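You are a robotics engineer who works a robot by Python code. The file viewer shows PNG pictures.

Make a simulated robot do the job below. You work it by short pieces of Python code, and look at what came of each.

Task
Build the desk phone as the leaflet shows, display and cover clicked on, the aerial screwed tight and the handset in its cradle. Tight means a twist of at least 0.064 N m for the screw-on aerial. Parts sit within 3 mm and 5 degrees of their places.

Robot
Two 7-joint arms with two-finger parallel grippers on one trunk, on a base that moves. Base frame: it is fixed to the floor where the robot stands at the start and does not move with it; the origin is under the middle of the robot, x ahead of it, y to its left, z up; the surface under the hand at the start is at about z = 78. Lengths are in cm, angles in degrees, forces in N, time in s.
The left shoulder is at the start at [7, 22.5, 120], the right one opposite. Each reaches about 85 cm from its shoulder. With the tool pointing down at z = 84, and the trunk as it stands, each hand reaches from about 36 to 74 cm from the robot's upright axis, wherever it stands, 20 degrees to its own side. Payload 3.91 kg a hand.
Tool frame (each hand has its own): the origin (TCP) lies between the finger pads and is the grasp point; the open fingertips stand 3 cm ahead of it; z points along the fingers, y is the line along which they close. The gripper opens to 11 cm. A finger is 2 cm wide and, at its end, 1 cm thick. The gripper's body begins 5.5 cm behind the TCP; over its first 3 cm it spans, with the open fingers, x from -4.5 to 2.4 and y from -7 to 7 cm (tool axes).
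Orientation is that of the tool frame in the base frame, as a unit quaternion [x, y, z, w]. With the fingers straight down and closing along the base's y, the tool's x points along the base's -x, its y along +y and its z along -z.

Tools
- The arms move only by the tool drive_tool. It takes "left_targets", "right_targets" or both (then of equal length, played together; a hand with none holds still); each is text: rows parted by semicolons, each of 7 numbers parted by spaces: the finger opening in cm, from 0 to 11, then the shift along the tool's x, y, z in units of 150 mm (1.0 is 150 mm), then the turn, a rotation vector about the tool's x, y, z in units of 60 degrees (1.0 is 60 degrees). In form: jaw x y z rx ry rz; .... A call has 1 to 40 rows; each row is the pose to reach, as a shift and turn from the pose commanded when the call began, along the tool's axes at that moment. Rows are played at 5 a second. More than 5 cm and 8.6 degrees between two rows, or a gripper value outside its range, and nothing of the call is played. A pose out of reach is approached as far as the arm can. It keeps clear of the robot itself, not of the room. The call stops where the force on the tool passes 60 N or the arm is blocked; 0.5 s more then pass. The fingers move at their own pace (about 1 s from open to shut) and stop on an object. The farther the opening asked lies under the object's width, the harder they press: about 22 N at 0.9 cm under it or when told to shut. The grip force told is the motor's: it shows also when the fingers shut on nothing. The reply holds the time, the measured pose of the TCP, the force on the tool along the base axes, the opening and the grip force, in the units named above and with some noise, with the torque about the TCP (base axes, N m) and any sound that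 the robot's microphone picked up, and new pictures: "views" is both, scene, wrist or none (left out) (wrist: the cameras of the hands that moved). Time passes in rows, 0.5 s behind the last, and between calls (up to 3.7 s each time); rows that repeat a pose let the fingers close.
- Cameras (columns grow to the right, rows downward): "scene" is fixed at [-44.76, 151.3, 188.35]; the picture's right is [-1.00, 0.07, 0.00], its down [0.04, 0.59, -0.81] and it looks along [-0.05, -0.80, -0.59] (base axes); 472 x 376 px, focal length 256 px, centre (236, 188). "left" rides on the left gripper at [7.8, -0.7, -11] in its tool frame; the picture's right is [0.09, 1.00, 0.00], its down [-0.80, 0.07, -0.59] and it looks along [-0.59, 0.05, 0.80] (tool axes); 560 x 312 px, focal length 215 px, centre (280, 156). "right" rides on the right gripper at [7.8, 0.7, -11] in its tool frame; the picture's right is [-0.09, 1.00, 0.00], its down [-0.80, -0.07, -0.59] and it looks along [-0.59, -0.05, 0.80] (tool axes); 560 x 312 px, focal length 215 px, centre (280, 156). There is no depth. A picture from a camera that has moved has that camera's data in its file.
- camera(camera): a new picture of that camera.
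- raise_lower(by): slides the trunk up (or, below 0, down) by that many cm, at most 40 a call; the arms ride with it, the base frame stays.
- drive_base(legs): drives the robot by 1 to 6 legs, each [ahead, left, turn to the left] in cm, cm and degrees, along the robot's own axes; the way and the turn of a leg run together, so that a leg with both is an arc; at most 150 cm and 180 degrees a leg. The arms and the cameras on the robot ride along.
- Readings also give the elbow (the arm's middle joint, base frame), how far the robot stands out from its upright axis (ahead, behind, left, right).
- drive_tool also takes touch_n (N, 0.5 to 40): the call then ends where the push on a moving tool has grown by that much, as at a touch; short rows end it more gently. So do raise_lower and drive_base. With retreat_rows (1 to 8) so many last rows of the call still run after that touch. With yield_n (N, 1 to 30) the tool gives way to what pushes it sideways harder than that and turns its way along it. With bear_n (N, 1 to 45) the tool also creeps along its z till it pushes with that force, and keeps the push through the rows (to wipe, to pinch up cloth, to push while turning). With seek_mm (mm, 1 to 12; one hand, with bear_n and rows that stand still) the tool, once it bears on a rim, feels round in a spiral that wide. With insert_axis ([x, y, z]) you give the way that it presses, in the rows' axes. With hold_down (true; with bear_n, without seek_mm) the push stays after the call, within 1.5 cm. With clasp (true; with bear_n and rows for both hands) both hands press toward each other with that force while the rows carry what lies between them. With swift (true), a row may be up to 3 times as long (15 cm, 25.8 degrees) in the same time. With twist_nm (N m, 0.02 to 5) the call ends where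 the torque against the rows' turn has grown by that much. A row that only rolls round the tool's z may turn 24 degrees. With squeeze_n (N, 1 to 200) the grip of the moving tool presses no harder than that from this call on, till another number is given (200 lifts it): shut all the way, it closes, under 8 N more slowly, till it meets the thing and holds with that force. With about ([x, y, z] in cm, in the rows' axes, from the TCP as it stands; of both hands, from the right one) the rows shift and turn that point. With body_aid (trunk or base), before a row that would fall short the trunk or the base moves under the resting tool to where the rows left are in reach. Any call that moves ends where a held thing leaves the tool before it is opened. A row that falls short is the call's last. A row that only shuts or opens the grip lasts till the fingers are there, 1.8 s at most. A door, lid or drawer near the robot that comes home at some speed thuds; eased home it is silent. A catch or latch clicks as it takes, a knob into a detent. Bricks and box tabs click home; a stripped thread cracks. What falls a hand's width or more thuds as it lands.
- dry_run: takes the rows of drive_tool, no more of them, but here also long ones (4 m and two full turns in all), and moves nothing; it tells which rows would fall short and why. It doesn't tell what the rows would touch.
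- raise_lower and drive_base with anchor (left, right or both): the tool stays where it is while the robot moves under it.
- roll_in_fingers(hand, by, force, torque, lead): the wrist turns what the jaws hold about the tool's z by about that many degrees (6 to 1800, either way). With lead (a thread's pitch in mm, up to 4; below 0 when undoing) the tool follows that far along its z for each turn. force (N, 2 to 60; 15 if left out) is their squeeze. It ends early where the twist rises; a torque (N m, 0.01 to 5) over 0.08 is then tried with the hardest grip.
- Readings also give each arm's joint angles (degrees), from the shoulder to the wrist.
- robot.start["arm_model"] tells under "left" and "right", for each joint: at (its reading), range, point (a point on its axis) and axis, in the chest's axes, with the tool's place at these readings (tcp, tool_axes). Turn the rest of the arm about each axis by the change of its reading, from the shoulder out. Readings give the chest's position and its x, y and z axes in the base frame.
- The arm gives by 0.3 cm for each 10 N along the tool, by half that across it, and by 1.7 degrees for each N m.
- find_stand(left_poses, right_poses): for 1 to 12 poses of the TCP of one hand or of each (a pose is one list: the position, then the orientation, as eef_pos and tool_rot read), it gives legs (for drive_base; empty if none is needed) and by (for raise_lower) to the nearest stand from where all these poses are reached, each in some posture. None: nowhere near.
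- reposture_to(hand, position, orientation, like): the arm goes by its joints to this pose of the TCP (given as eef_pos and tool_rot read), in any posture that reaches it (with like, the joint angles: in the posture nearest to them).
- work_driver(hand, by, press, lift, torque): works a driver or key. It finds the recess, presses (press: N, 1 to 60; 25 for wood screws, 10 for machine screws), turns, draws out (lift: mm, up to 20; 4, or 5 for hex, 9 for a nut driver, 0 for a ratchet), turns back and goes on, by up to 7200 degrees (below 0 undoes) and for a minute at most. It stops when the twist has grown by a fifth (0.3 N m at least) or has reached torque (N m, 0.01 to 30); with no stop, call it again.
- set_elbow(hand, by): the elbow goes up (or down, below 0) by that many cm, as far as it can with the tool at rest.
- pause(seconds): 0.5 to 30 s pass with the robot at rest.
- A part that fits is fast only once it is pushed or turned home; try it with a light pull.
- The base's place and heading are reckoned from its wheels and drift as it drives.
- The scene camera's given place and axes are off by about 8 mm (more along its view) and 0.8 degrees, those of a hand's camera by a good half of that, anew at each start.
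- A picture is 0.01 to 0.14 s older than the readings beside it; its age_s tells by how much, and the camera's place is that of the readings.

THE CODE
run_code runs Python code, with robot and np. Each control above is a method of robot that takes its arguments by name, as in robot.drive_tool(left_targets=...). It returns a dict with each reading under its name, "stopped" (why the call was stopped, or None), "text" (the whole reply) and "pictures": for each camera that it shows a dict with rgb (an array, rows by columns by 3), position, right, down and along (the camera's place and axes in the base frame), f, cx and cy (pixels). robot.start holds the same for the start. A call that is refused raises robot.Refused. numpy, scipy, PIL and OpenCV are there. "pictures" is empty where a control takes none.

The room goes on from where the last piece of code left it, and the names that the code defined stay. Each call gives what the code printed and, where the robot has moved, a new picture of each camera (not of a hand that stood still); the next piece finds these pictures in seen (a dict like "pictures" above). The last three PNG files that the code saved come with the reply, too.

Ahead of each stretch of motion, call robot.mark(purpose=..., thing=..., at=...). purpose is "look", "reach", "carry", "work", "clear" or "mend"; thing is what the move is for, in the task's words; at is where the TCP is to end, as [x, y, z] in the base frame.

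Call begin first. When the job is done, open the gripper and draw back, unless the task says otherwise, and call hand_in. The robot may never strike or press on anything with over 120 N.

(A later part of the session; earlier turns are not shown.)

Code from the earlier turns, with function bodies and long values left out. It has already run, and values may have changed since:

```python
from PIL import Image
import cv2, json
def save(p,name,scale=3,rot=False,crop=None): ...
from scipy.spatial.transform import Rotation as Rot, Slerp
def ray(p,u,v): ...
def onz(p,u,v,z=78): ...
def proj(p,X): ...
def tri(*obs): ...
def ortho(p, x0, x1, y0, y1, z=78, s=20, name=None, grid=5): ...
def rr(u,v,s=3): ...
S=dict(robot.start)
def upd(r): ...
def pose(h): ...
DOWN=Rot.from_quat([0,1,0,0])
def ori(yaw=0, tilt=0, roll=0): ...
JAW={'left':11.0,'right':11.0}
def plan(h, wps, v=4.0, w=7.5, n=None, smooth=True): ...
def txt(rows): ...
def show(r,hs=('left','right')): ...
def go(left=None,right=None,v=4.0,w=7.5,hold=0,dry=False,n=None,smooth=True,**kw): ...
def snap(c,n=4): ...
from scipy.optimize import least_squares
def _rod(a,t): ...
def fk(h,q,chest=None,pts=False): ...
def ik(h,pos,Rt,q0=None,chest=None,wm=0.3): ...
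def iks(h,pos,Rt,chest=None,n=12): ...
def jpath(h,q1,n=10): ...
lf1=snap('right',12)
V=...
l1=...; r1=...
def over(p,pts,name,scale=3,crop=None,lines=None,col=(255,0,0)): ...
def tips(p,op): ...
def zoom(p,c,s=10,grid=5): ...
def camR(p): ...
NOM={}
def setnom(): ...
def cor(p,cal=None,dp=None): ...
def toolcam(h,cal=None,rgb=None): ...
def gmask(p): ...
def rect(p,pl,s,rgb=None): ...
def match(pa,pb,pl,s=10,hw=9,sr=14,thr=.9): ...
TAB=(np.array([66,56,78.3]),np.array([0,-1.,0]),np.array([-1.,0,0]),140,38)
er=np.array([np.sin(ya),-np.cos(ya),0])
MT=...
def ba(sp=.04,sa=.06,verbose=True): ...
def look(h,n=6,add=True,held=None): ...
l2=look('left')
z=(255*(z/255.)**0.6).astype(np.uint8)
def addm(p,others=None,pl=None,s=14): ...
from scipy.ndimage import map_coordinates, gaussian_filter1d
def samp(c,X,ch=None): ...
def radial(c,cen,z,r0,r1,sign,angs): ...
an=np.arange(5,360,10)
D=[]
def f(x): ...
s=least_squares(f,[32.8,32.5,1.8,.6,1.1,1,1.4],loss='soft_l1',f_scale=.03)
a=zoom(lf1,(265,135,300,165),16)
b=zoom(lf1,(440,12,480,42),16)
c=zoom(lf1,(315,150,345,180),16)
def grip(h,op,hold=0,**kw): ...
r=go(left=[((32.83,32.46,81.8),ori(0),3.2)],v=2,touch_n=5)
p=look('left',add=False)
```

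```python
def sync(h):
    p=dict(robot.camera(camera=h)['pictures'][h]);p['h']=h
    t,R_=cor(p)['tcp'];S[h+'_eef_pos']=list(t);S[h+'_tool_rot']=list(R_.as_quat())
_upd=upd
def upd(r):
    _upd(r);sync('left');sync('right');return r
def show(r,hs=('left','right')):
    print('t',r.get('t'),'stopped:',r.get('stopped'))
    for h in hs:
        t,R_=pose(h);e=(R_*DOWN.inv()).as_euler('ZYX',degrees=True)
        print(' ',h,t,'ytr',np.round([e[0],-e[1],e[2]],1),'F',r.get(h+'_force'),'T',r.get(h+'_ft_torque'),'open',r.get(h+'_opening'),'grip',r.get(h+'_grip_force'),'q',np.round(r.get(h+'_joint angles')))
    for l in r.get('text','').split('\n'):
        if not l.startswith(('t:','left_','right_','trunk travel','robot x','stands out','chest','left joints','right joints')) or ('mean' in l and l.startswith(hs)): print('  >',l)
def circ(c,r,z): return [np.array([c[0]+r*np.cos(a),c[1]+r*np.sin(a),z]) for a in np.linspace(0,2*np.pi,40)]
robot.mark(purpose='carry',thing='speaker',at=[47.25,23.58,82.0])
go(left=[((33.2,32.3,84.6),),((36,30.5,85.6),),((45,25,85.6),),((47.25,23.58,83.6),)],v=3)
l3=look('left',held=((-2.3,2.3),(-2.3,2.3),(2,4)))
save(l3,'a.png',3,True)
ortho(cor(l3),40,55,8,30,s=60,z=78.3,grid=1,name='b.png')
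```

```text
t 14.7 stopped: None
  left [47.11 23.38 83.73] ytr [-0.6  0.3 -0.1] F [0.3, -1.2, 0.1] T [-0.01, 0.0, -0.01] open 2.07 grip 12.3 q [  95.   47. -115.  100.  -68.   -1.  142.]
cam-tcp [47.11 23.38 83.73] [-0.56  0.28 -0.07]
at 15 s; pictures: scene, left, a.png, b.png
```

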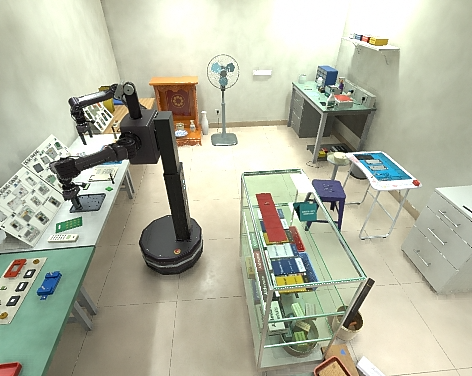

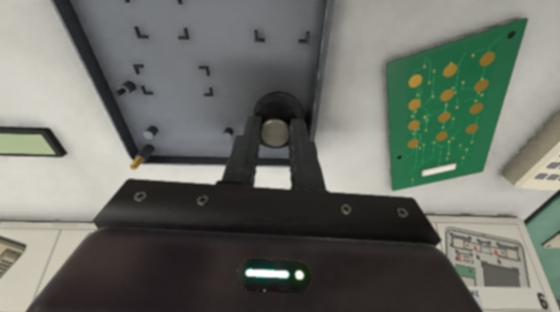

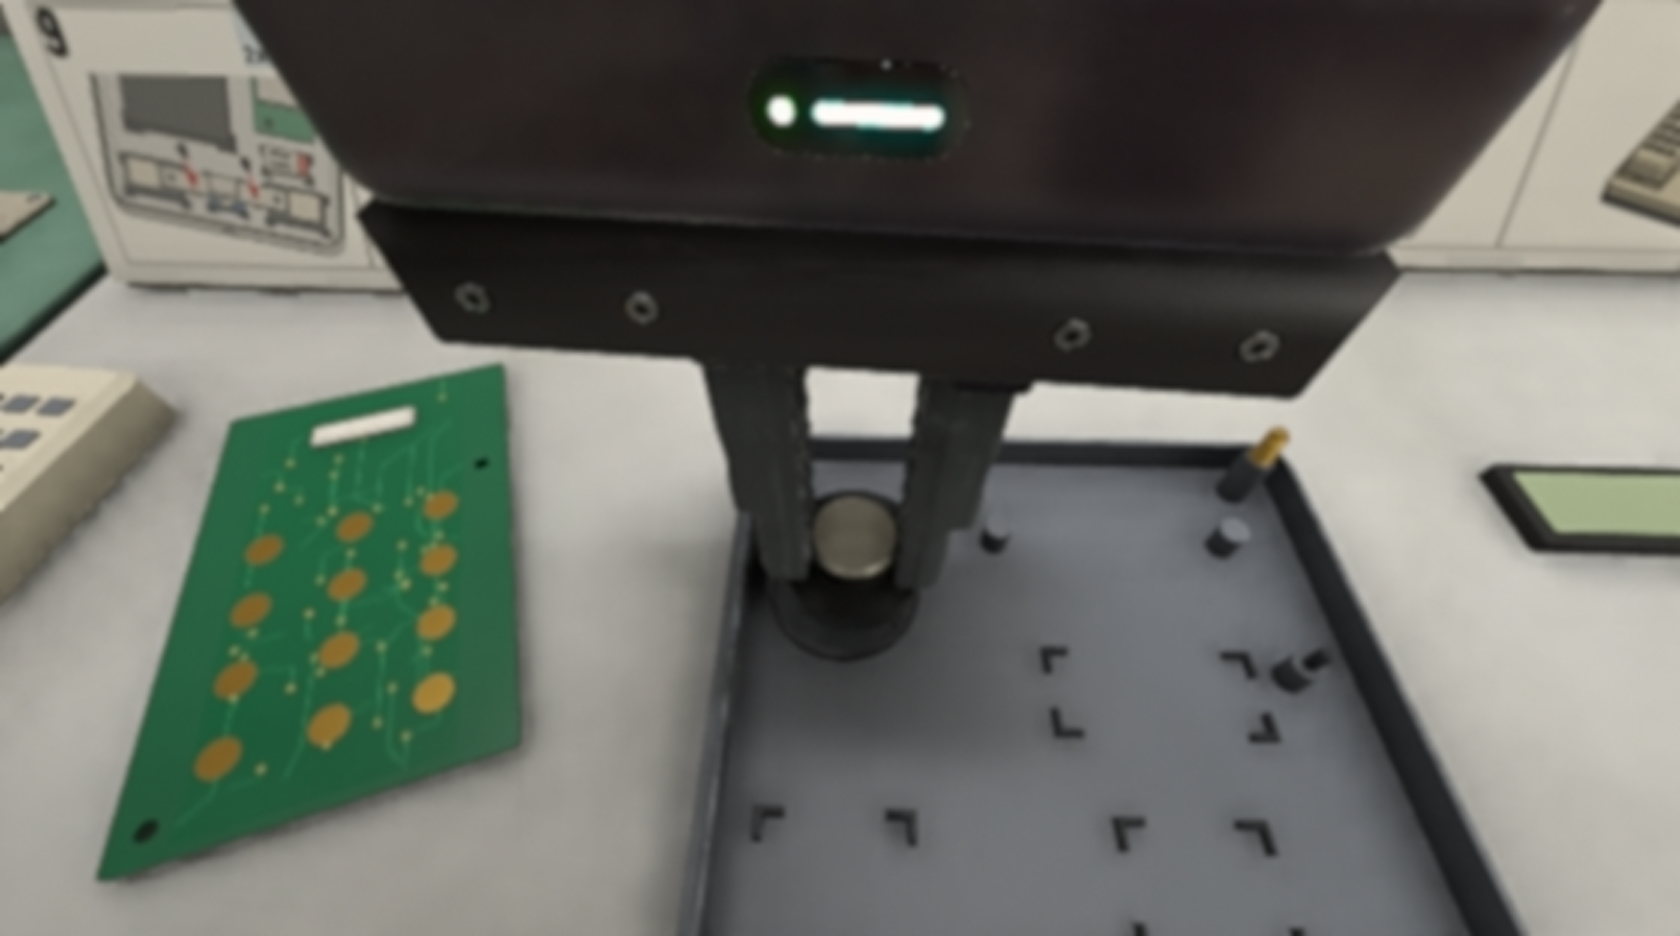

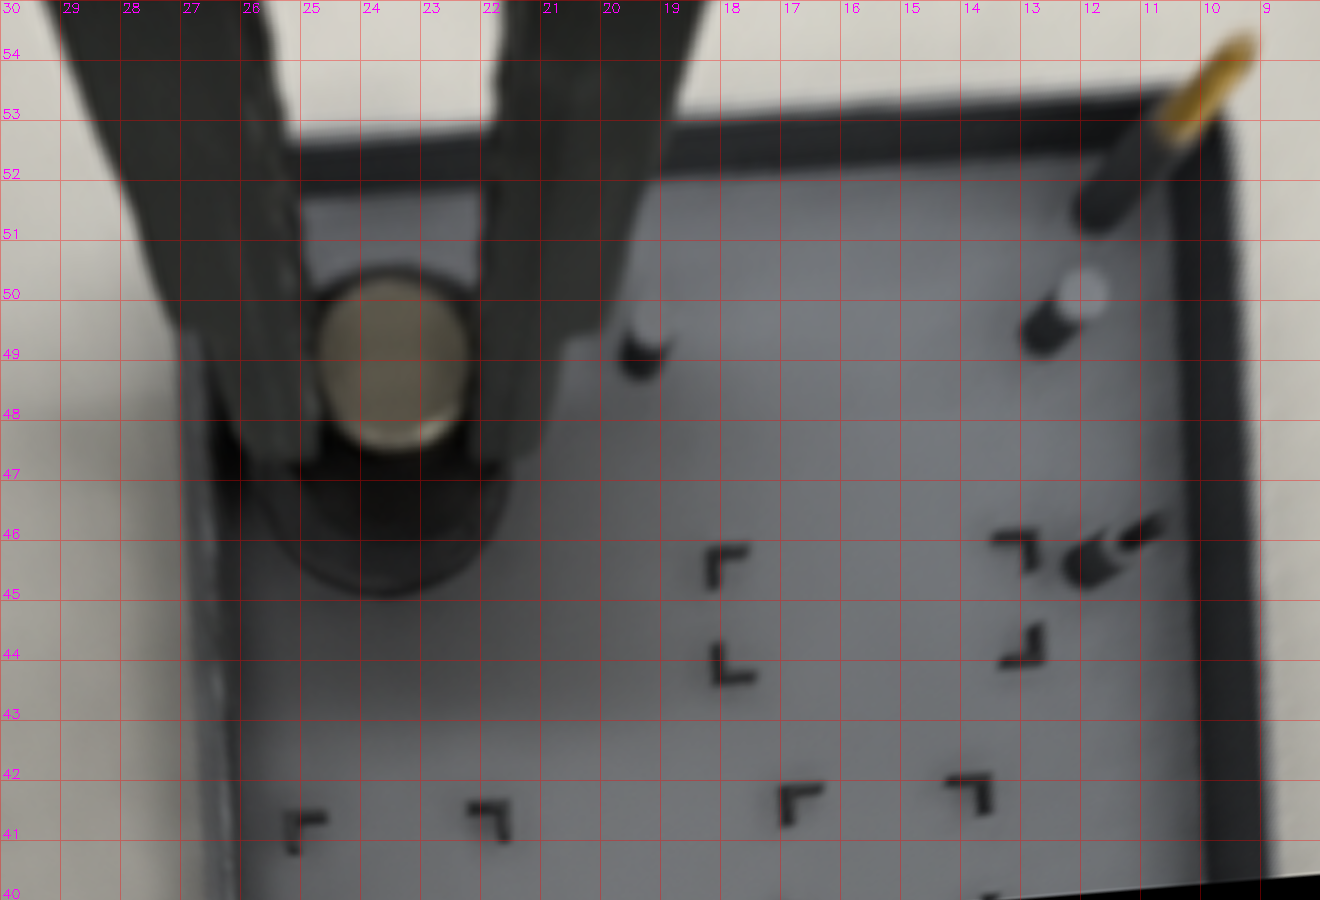

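```python
V['left'].pop();l3=look('left',held=((-2.3,2.3),(-2.3,2.3),(2,4)))
addm(l3);ba()
def fitring(p,angs,z=78.35,cen=(47.25,23.58)):
    c=cor(p);Q=[]
    for a in np.radians(angs):
        rs=np.linspace(1.7,2.45,61);X=np.stack([cen[0]+rs*np.cos(a),cen[1]+rs*np.sin(a),rs*0+z],1);Q.append(X[gaussian_filter1d(samp(c,X),2).argmin()])
    Q=np.array(Q);s=least_squares(lambda x:np.r_[np.hypot(Q[:,0]-x[0],Q[:,1]-x[1])-x[2]],[*cen,2.1],loss='soft_l1',f_scale=.03);print(s.x)
fitring(l1,range(0,360,10));fitring(V['right'][0],range(0,360,10));fitring(l3,range(130,250,5));fitring(V['left'][0],range(-100,70,8))
```

```text
cam-tcp [47.11 23.38 83.73] [-0.56  0.28 -0.07]
matches 36
CAL {'left': array([ 0.44,  0.36, -0.3 ,  0.05, -0.18, -0.26]), 'right': array([ 0.84, -0.16, -0.01, -0.25, -0.11,  0.02])} 
sd [0.05 0.02 0.08 0.06 0.11 0.07 0.05 0.02 0.08 0.06 0.11 0.06] 
geo [ 0.94  2.97  2.21 -6.23  2.57  4.69  0.09] 
med e 0.08843425346487262 117 g rms 0.385436492393696
[[-0.05  0.05  0.08  0.04  0.05  0.01]
 [ 0.04  0.01  0.03  0.   -0.05 -0.02]
 [-0.03 -0.03 -0.   -0.01  0.01 -0.04]
 [ 0.04 -0.01 -0.07 -0.03 -0.    0.06]
 [ 0.06  0.03  0.01  0.05 -0.08  0.01]
 [-0.03  0.   -0.03  0.02  0.03 -0.02]
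 [-0.03 -0.04 -0.02 -0.08  0.03  0.04]] [ 0.01  0.08  0.52 -0.18 -0.9   0.36  0.29  0.19 -0.31 -0.07  0.29  0.13  0.37 -0.33 -0.38 -0.04 -0.62  0.18  0.57 -0.36 -0.19  0.21 -0.33 -0.6   0.47 -0.63
 -0.37  0.22 -0.36  0.35  0.49  0.31]
[47.19 23.65  2.04]
[47.22 23.67  2.05]
[46.53 23.5   1.38]
[47.15 23.64  2.07]
at 15 s; pictures: none, as the robot has not moved
```

```python
sync('left')
go(left=[((47.2,23.62,82.7),ori(0))],v=2)
t=pose('left')[0]
r=go(left=[((47.2,23.65,82.5),ori(0)),((47.2,23.65,81.7),)],v=.3,touch_n=3,smooth=False)
p=look('left',add=False);z=zoom(p,(220,70,340,170),10);z=(255*(z/255.)**0.7).astype(np.uint8);Image.fromarray(z[::-1,::-1]).save('a.png')
```

```text
t 15.5 stopped: None
  left [47.17 23.7  82.46] ytr [-0.   0.2 -0.2] F [-0.2, -0.2, -0.3] T [0.02, -0.01, -0.06] open 2.07 grip 12.5 q [  93.   47. -115.   99.  -67.   -2.  141.]
t 17.0 stopped: stopped in row 5 (left hand): the force on the tool changed by as much as was asked; the commanded pose now lies on the row's line, as far along as the tool got
  left [47.3  23.59 82.05] ytr [ 0.3 -0.3  0.2] F [-0.1, -1.0, -0.5] T [0.01, -0.01, -0.01] open 2.07 grip 12.4 q [  93.   46. -115.   98.  -67.   -2.  141.]
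  > stopped in row 5 (left hand): the force on the tool changed by as much as was asked; the commanded pose now lies on the row's line, as far along as the tool got
cam-tcp [47.3  23.59 82.05] [ 0.28 -0.28  0.2 ]
at 17 s; pictures: scene, left, a.png
```

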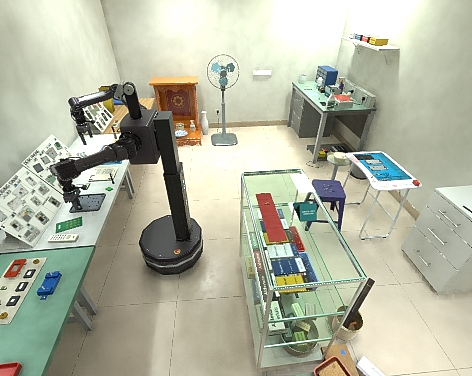

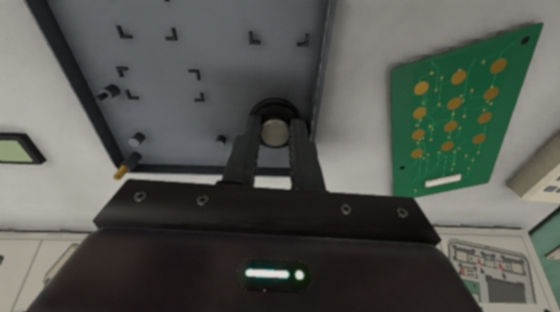

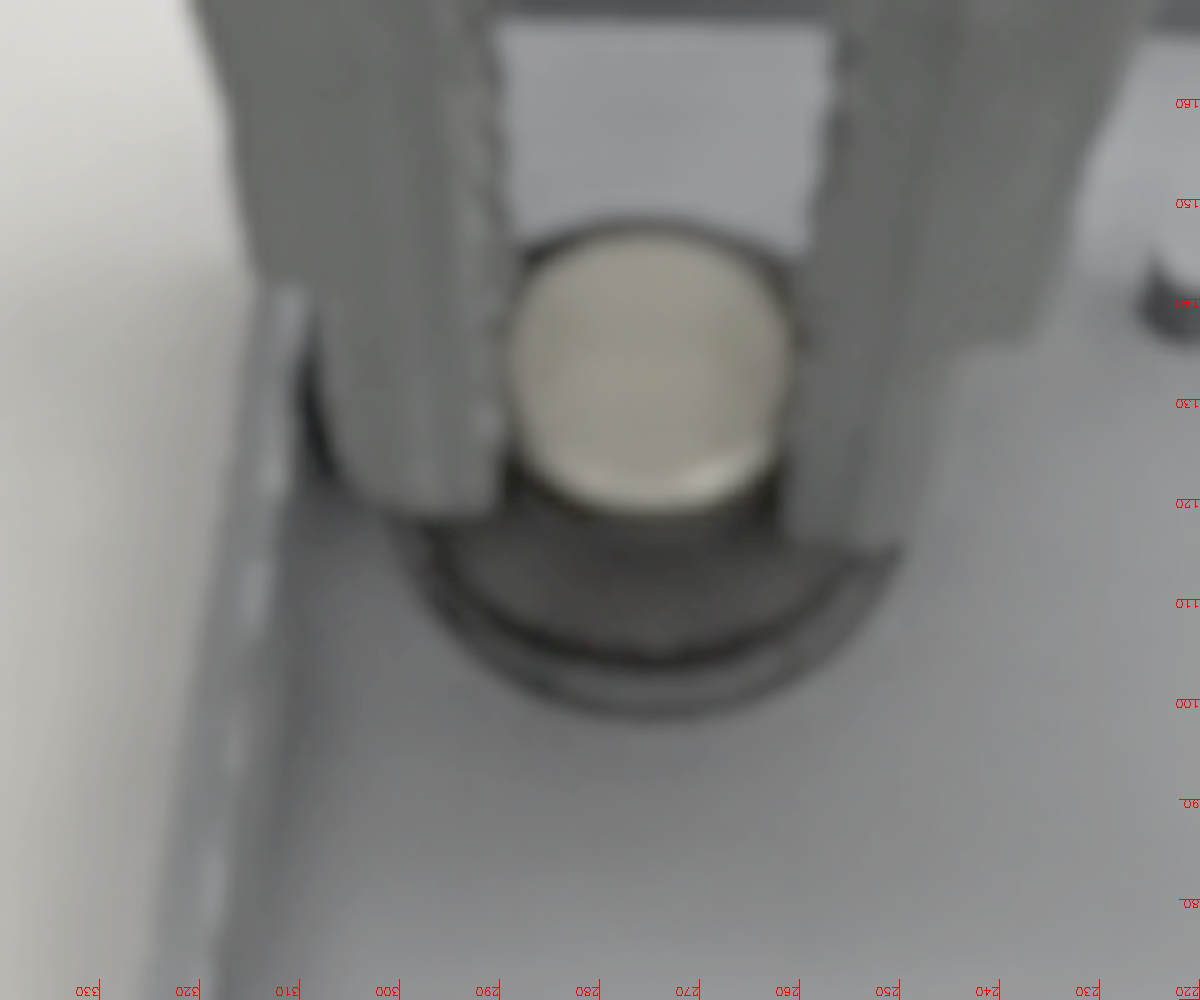

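```python
EST={h:pose(h) for h in('left','right')}
def meas(h,r):
    p=dict(robot.camera(camera=h)['pictures'][h]);p['h']=h
    t,R_=cor(p)['tcp']
    return (t+np.array(r[h+'_eef_pos']))/2,Rot.concatenate([R_,Rot.from_quat(r[h+'_tool_rot'])]).mean()
def pose(h): return EST[h][0].copy(),EST[h][1]
LAST={}
def upd(r,pred=None,k=None):
    _upd(r)
    for h in EST:
        t,R_=meas(h,r);LAST[h]=(t,R_)
        if pred is None: EST[h]=(t,R_);continue
        tp,Rp=pred.get(h,EST[h]);kk=k or (.35 if h in pred else .2)
        if np.linalg.norm(t-tp)>.45 or np.degrees((R_*Rp.inv()).magnitude())>1.2: kk=1
        EST[h]=(tp+kk*(t-tp),Rot.from_rotvec(kk*(R_*Rp.inv()).as_rotvec())*Rp)
    return r
def go(left=None,right=None,v=4.0,w=7.5,hold=0,dry=False,n=None,smooth=True,**kw):
    hs={h:wp for h,wp in(('left',left),('right',right)) if wp}
    if n is None: n=max(len(plan(h,wp,v,w)) for h,wp in hs.items())
    rows={h:plan(h,wp,v,w,n,smooth) for h,wp in hs.items()}
    for h in rows: rows[h]+= [rows[h][-1]]*hold
    return play(rows,dry,**kw)
def play(rows,dry=False,**kw):
    args={h+'_targets':txt(r) for h,r in rows.items()}
    if dry:
        r=robot.dry_run(**args); print(len(list(rows.values())[0]),'rows:',r['text']); return 'every row' in r['text']
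    r=robot.drive_tool(**args,**kw);pred={}
    for h in rows:
        p0,R0=pose(h);Rw=np.array([[0]*7]+rows[h]);i=len(Rw)-1.
        if r['stopped'] or 'bear_n' in kw:
            tt=np.linspace(0,len(Rw)-1,400);Q=p0+R0.apply(np.stack([np.interp(tt,range(len(Rw)),Rw[:,j]) for j in(1,2,3)],1)*15)
            i=tt[np.linalg.norm(Q-meas(h,r)[0],axis=1).argmin()]
        row=np.array([np.interp(i,range(len(Rw)),Rw[:,j]) for j in range(7)])
        pred[h]=(p0+R0.apply(row[1:4]*15),R0*Rot.from_rotvec(np.radians(row[4:]*60)));JAW[h]=rows[h][-1][0]
    upd(r,pred,1 if 'bear_n' in kw else None);show(r,tuple(rows))
    for h in rows: print('   meas-pred',LAST[h][0]-pred[h][0],np.degrees((LAST[h][1]*pred[h][1].inv()).as_rotvec()))
    return r
def grip(h,op,hold=0,**kw): return play({h:[[op,0,0,0,0,0,0]]*(1+hold)},**kw)
def look(h,n=6,add=True,held=None):
    p=snap(h,n);p['h']=h;p['op']=S[h+'_opening']
    t,R_=pose(h);q,M=NOM[h];p['position']=t+R_.apply(q);Rc=R_.as_matrix()@M;p['right'],p['down'],p['along']=Rc.T
    if held is not None: p['held']=held
    if add: V[h].append(p)
    return p
EST['left']=(np.array([47.24,23.63,82.05]),ori(.1,-.1,.1))
r0=V['right'][0];l0=V['left'][0]
Image.fromarray(np.hstack([ortho(cor(p),30,41,-7,9,s=50,z=78.9,grid=1) for p in(l1,r0)])).save('a.png')
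Image.fromarray(np.hstack([ortho(cor(p),33,44,16,28,s=45,z=78.35,grid=1) for p in(l1,l2,l3)])).save('b.png')
```

```text
at 17 s; pictures: a.png, b.png
```

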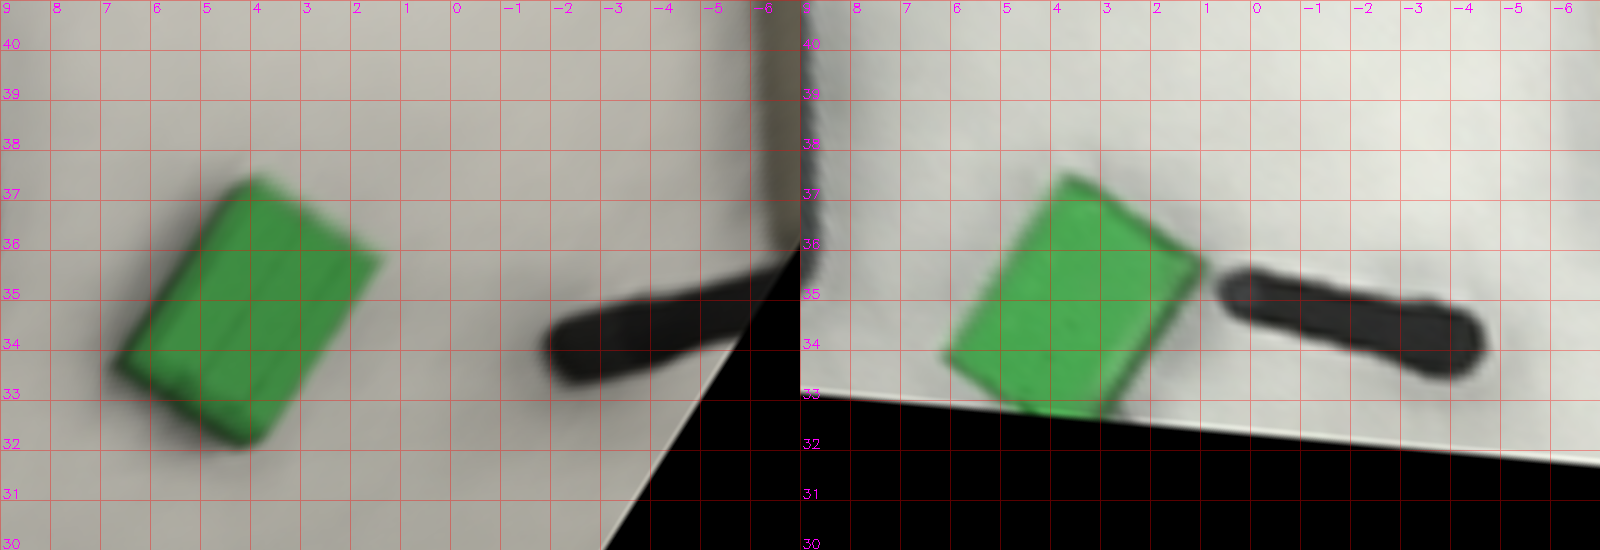

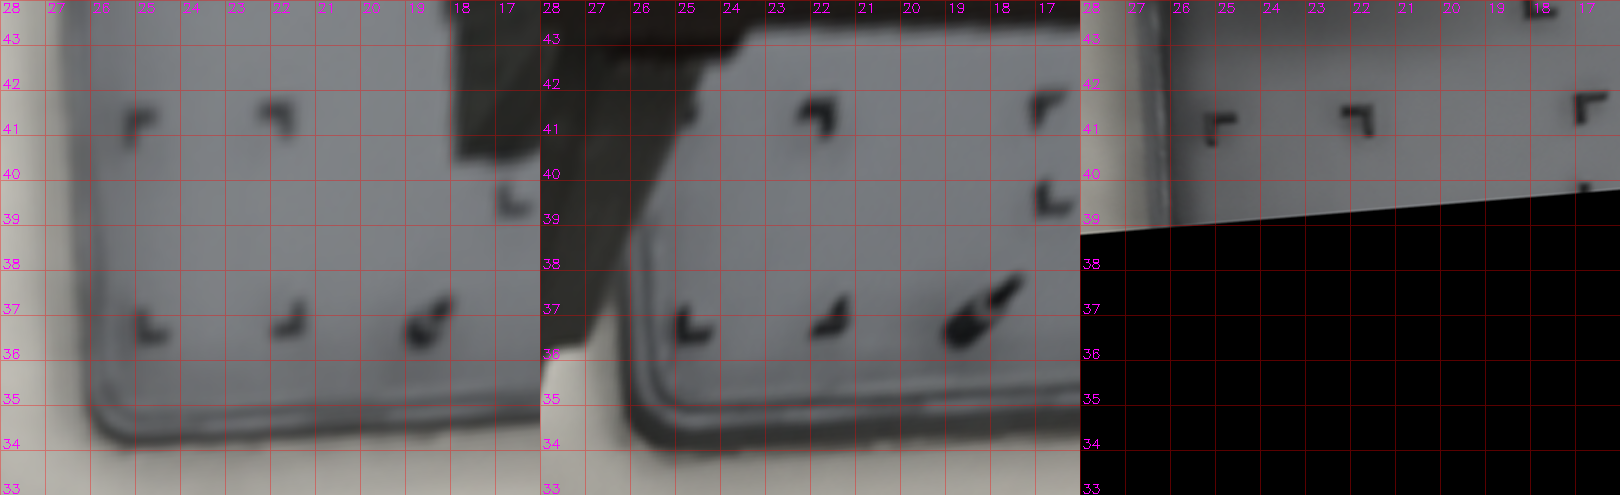

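```python
a=dict(left=[((47.24,23.63,85),None,2.9),((45.5,21,87),ori(-12),3.3),((36,6,88),ori(-112),6.2),((34.85,3.75,85.5),ori(-124),6.2)],w=8)
if go(**a,dry=True):
    robot.mark(purpose='clear',thing='speaker',at=[47.24,23.63,85])
    grip('left',2.9)
    robot.mark(purpose='reach',thing='battery pack',at=[34.85,3.75,81.4])
    go(**a)
    l4=look('left');save(l4,'a.png',3,True)
    ortho(cor(l4),29,41,-7,10,s=60,z=78.9,grid=1,name='b.png')
```

```text
18 rows: every row is in reach
t 17.8 stopped: None
  left [47.24 23.63 82.06] ytr [ 0.2 -0.1  0.1] F [-0.8, 0.1, 0.9] T [-0.05, 0.02, -0.01] open 2.88 grip 0.1 q [  93.   46. -115.   98.  -67.   -2.  141.]
  > left_mean force: [-0.11, 0.06, 0.71]
   meas-pred [-0.   -0.01  0.04] [0.11 0.1  0.21]
t 22.8 stopped: None
  left [34.91  3.76 85.53] ytr [-123.9   -0.1   -0.1] F [-0.7, 0.1, -0.4] T [0.0, 0.01, 0.0] open 6.3 grip 0.0 q [ 100.   17. -116.  117.  -65.   -1.   63.]
   meas-pred [0.16 0.02 0.08] [0.27 0.01 0.22]
at 23 s; pictures: scene, left, a.png, b.png
```

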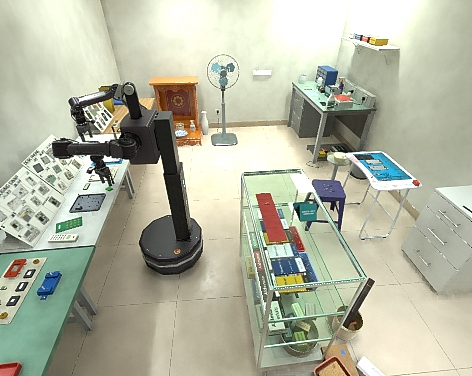

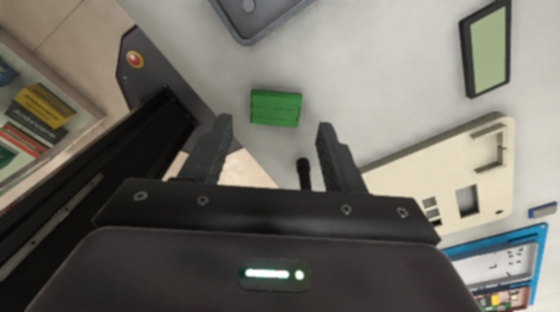

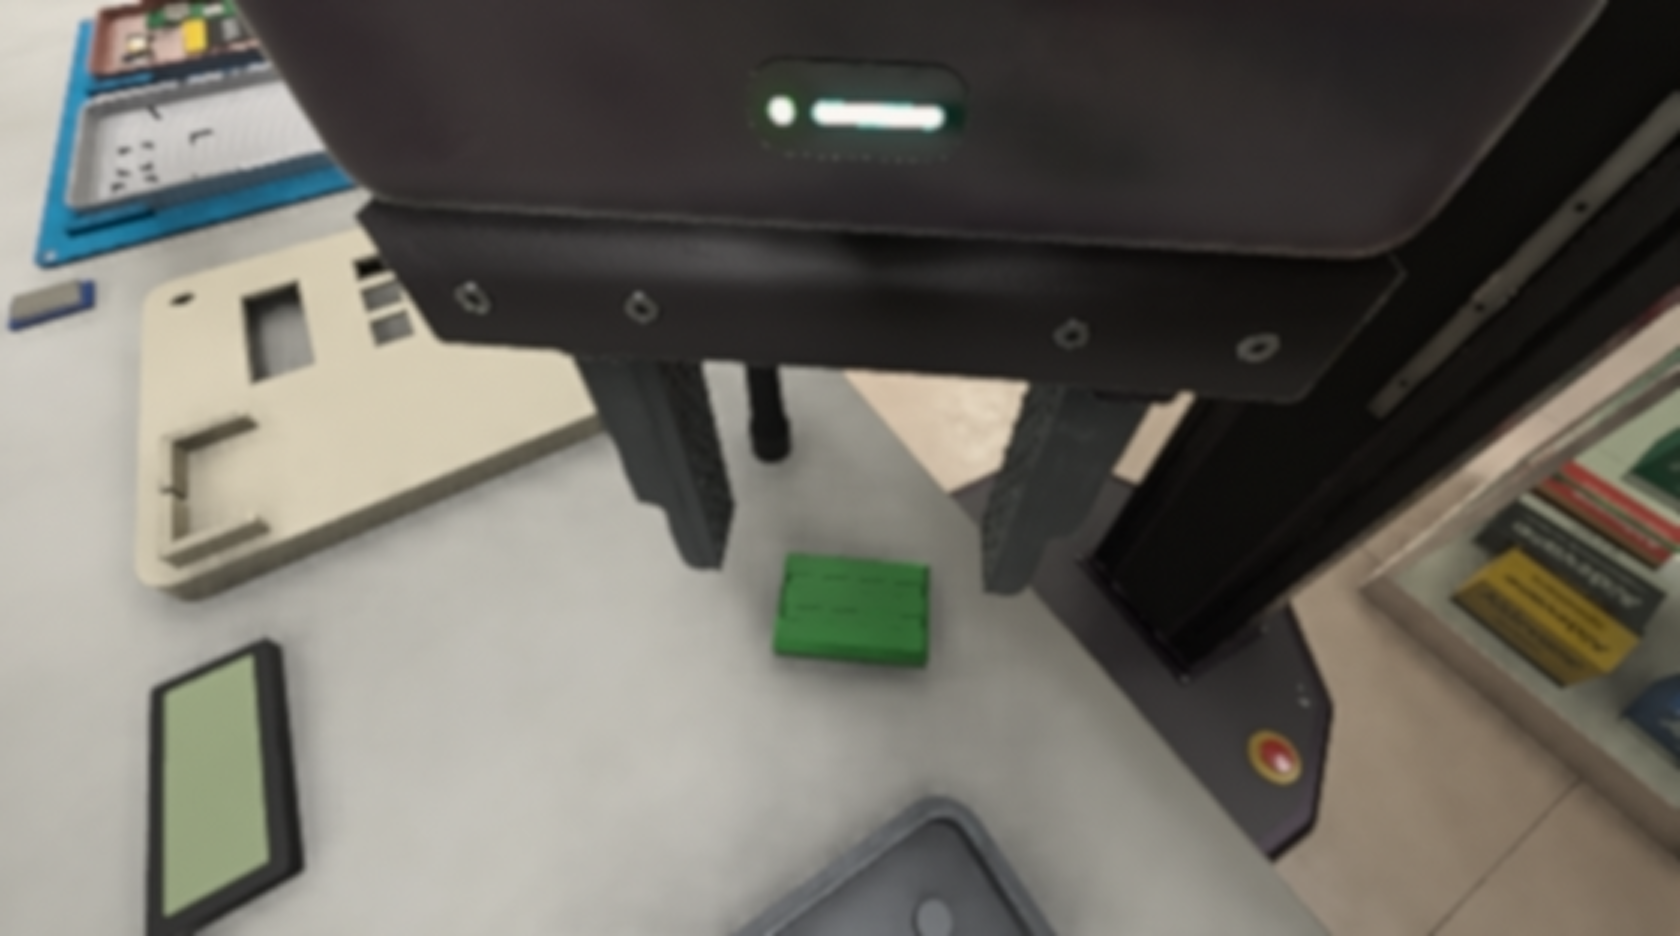

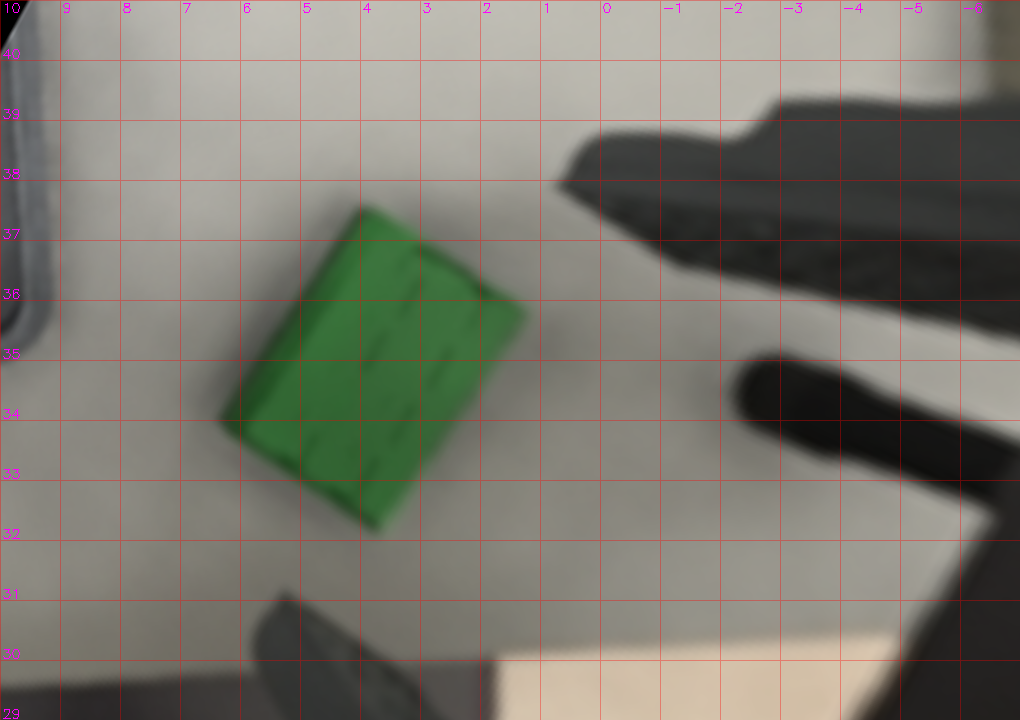

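```python
def inhand(p,zt,ext=4,s=70,name=None,gam=.8,cx=0,cy=0):
    # view of plane z=zt in the tool frame; up = tool -x, right = tool -y
    tc=toolcam(p['h'],rgb=p['rgb']);M=np.diag([-1,1,-1.])
    q=dict(tc,position=M@tc['position'],right=M@tc['right'],down=M@tc['down'],along=M@tc['along'],rgb=(255*(p['rgb']/255.)**gam).astype(np.uint8))
    return ortho(q,cx-ext,cx+ext,cy-ext,cy+ext,z=-zt,s=s,grid=1,name=name)
r=go(left=[((34.85,3.77,81.42),ori(-123.6),5.6)],v=2,touch_n=5)
if not r['stopped']:
    r=grip('left',0,squeeze_n=14)
    g=pose('left');pb=look('left',add=False)
    if 4<r['left_opening']<4.7:
        robot.mark(purpose='carry',thing='battery pack',at=[39.0,23.22,81.62])
        go(left=[((34.9,4.0,84.6),),((35.5,7,85.6),ori(-118)),((38.6,21,85.6),ori(-88)),((39.0,23.22,83.4),ori(-86.8))],v=3)
        l5=look('left',held=((-2,2),(-2.5,2.5),(2,4)));save(l5,'a.png',3,True)
        Image.fromarray(np.hstack([inhand(l5,2.6),ortho(cor(l5),34,44,18,30,s=56,z=78.35,grid=1)])).save('b.png')
```

```text
t 24.8 stopped: None
  left [34.89  3.75 81.41] ytr [-123.6   -0.1   -0.1] F [0.2, 0.4, -0.2] T [0.0, -0.01, -0.03] open 5.55 grip 0.0 q [  95.   16. -120.  112.  -62.   -6.   60.]
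   meas-pred [ 0.11 -0.05 -0.04] [ 0.46  0.12 -0.14]
t 25.8 stopped: None
  left [34.9   3.77 81.41] ytr [-123.7   -0.1   -0.1] F [1.0, 0.3, 1.4] T [0.02, 0.04, 0.02] open 4.57 grip 13.3 q [  95.   16. -120.  113.  -62.   -6.   60.]
  > left_mean force: [-0.11, 0.09, 0.0]
   meas-pred [0.04 0.05 0.  ] [-0.04  0.02 -0.11]
t 28.8 stopped: None
  left [38.99 23.27 83.4 ] ytr [-86.8   0.1  -0. ] F [-0.7, 0.0, -0.9] T [0.0, -0.04, -0.03] open 4.57 grip 12.5 q [ 100.   54. -123.  118.  -65.   -6.   64.]
   meas-pred [-0.02  0.15  0.  ] [-0.17  0.05 -0.1 ]
at 29 s; pictures: scene, left, a.png, b.png
```

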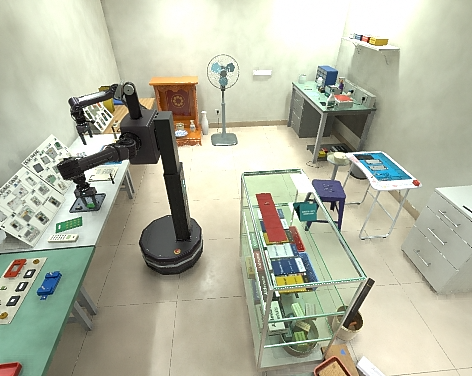

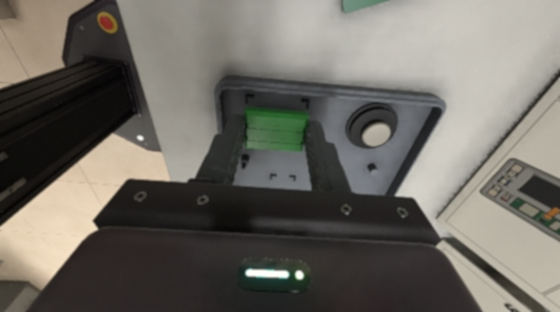

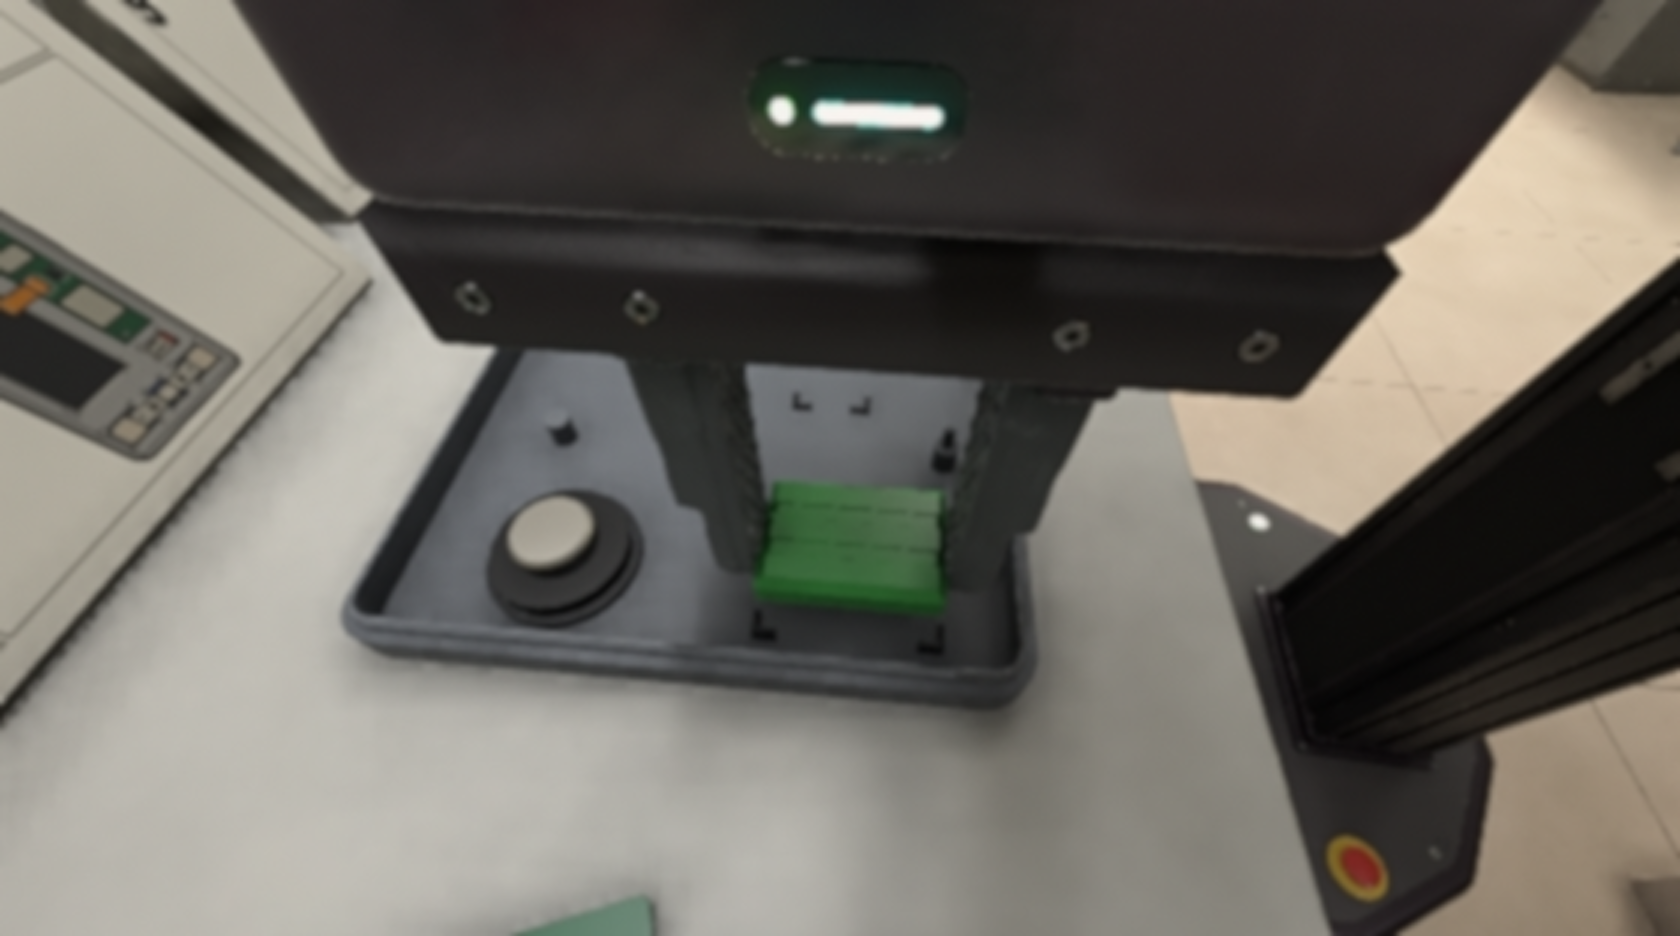

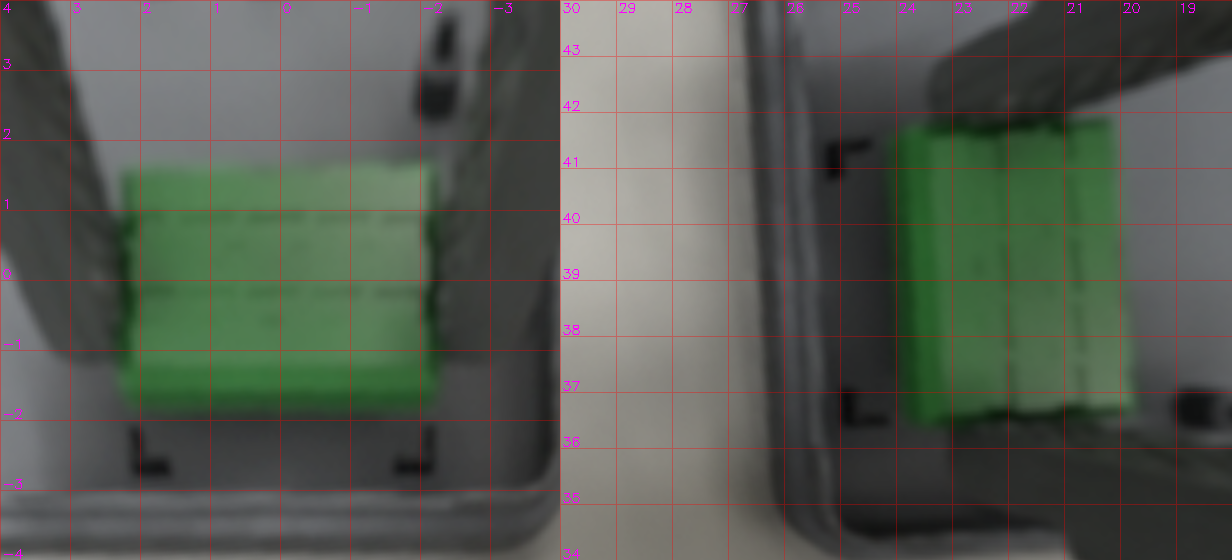

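```python
def setdown(h,xy,z,R_=None,over=.35,slow=.6,touch=3,step=.22,**kw):
    # quick to slow cm over z, then gently to the touch
    p0,R0=pose(h);R_=R0 if R_ is None else R_;rows=[]
    a=np.array([xy[0],xy[1],z+slow]);n=max(1,int(np.ceil(np.linalg.norm(a-p0)/.5)));rv=np.degrees((R0.inv()*R_).as_rotvec())/60
    for i in range(1,n+1):
        f=min(1,i/max(1,n-1));q=p0+(a-p0)*[f,f,i/n];rows.append([JAW[h],*(R0.inv().apply(q-p0)/15),*(rv*f)])
    m=int(np.ceil((slow+over)/step))
    for i in range(1,m+1): rows.append([JAW[h],*(R0.inv().apply(a-[0,0,(slow+over)*i/m]-p0)/15),*rv])
    return play({h:rows},touch_n=touch,**kw)
r=setdown('left',(39.0,23.25),81.62,ori(-86.8))
p=look('left',add=False);Image.fromarray(np.hstack([inhand(p,2.6),inhand(p,3.3,gam=.55)])).save('b.png')
```

```text
t 30.9 stopped: stopped in row 8 (left hand): the force on the tool changed by as much as was asked; the commanded pose now lies on the row's line, as far along as the tool got
  left [38.97 23.28 81.72] ytr [-86.8   0.1  -0. ] F [0.4, -0.2, -1.2] T [-0.01, 0.02, 0.0] open 4.57 grip 13.0 q [  98.   53. -124.  116.  -63.   -8.   63.]
  > stopped in row 8 (left hand): the force on the tool changed by as much as was asked; the commanded pose now lies on the row's line, as far along as the tool got
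   meas-pred [-0.07  0.07 -0.  ] [-0.17  0.11 -0.1 ]
at 31 s; pictures: scene, left, b.png
```

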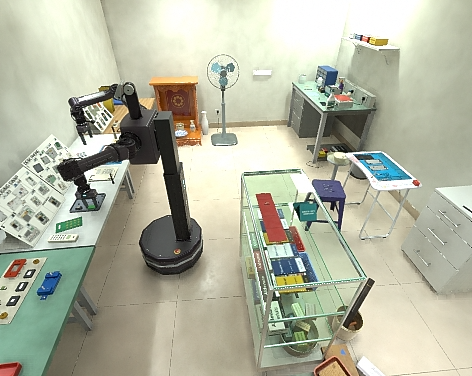

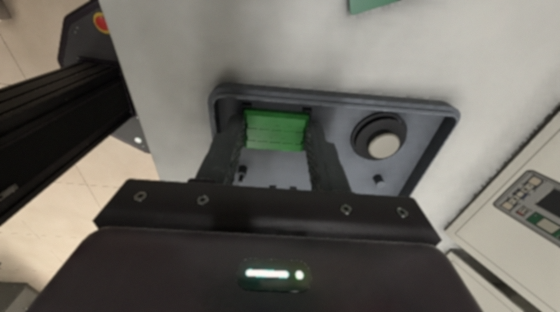

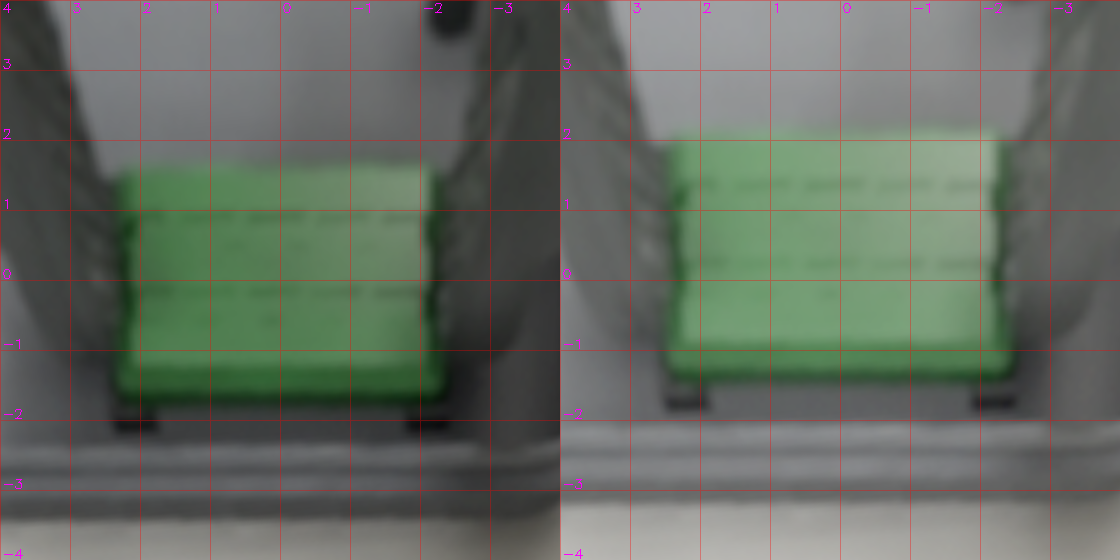

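```python
Image.fromarray(np.hstack([ortho(cor(r1),64,98,-60,-30,s=26,z=78.0,grid=2),ortho(cor(lf1),64,98,-60,-30,s=26,z=78.0,grid=2)])).save('a.png')
ortho(cor(r1),75,105,-100,-55,s=26,z=78.0,grid=2,name='b.png')
r1b=look('right',24,add=False);r1b['dp']=r1['dp']
for k in('position','right','down','along'): r1b[k]=r1[k]
def wallpl(x): return (np.array([x,-41,110.])+er*(-12),er,np.array([0,0,-1.]),70,34)
ims=[]
for p in(lf1,r1b,r0):
    im=rect(cor(p),wallpl(93),12).astype(np.float32).mean(2);m=rect(cor(p),wallpl(93),12,gmask(p))>0
    ims.append(np.clip(128+(im-cv2.GaussianBlur(im,(0,0),25))*12,0,255)*m)
Image.fromarray(np.vstack(ims).astype(np.uint8)).save('c.png')
```

```text
at 31 s; pictures: a.png, b.png, c.png
```

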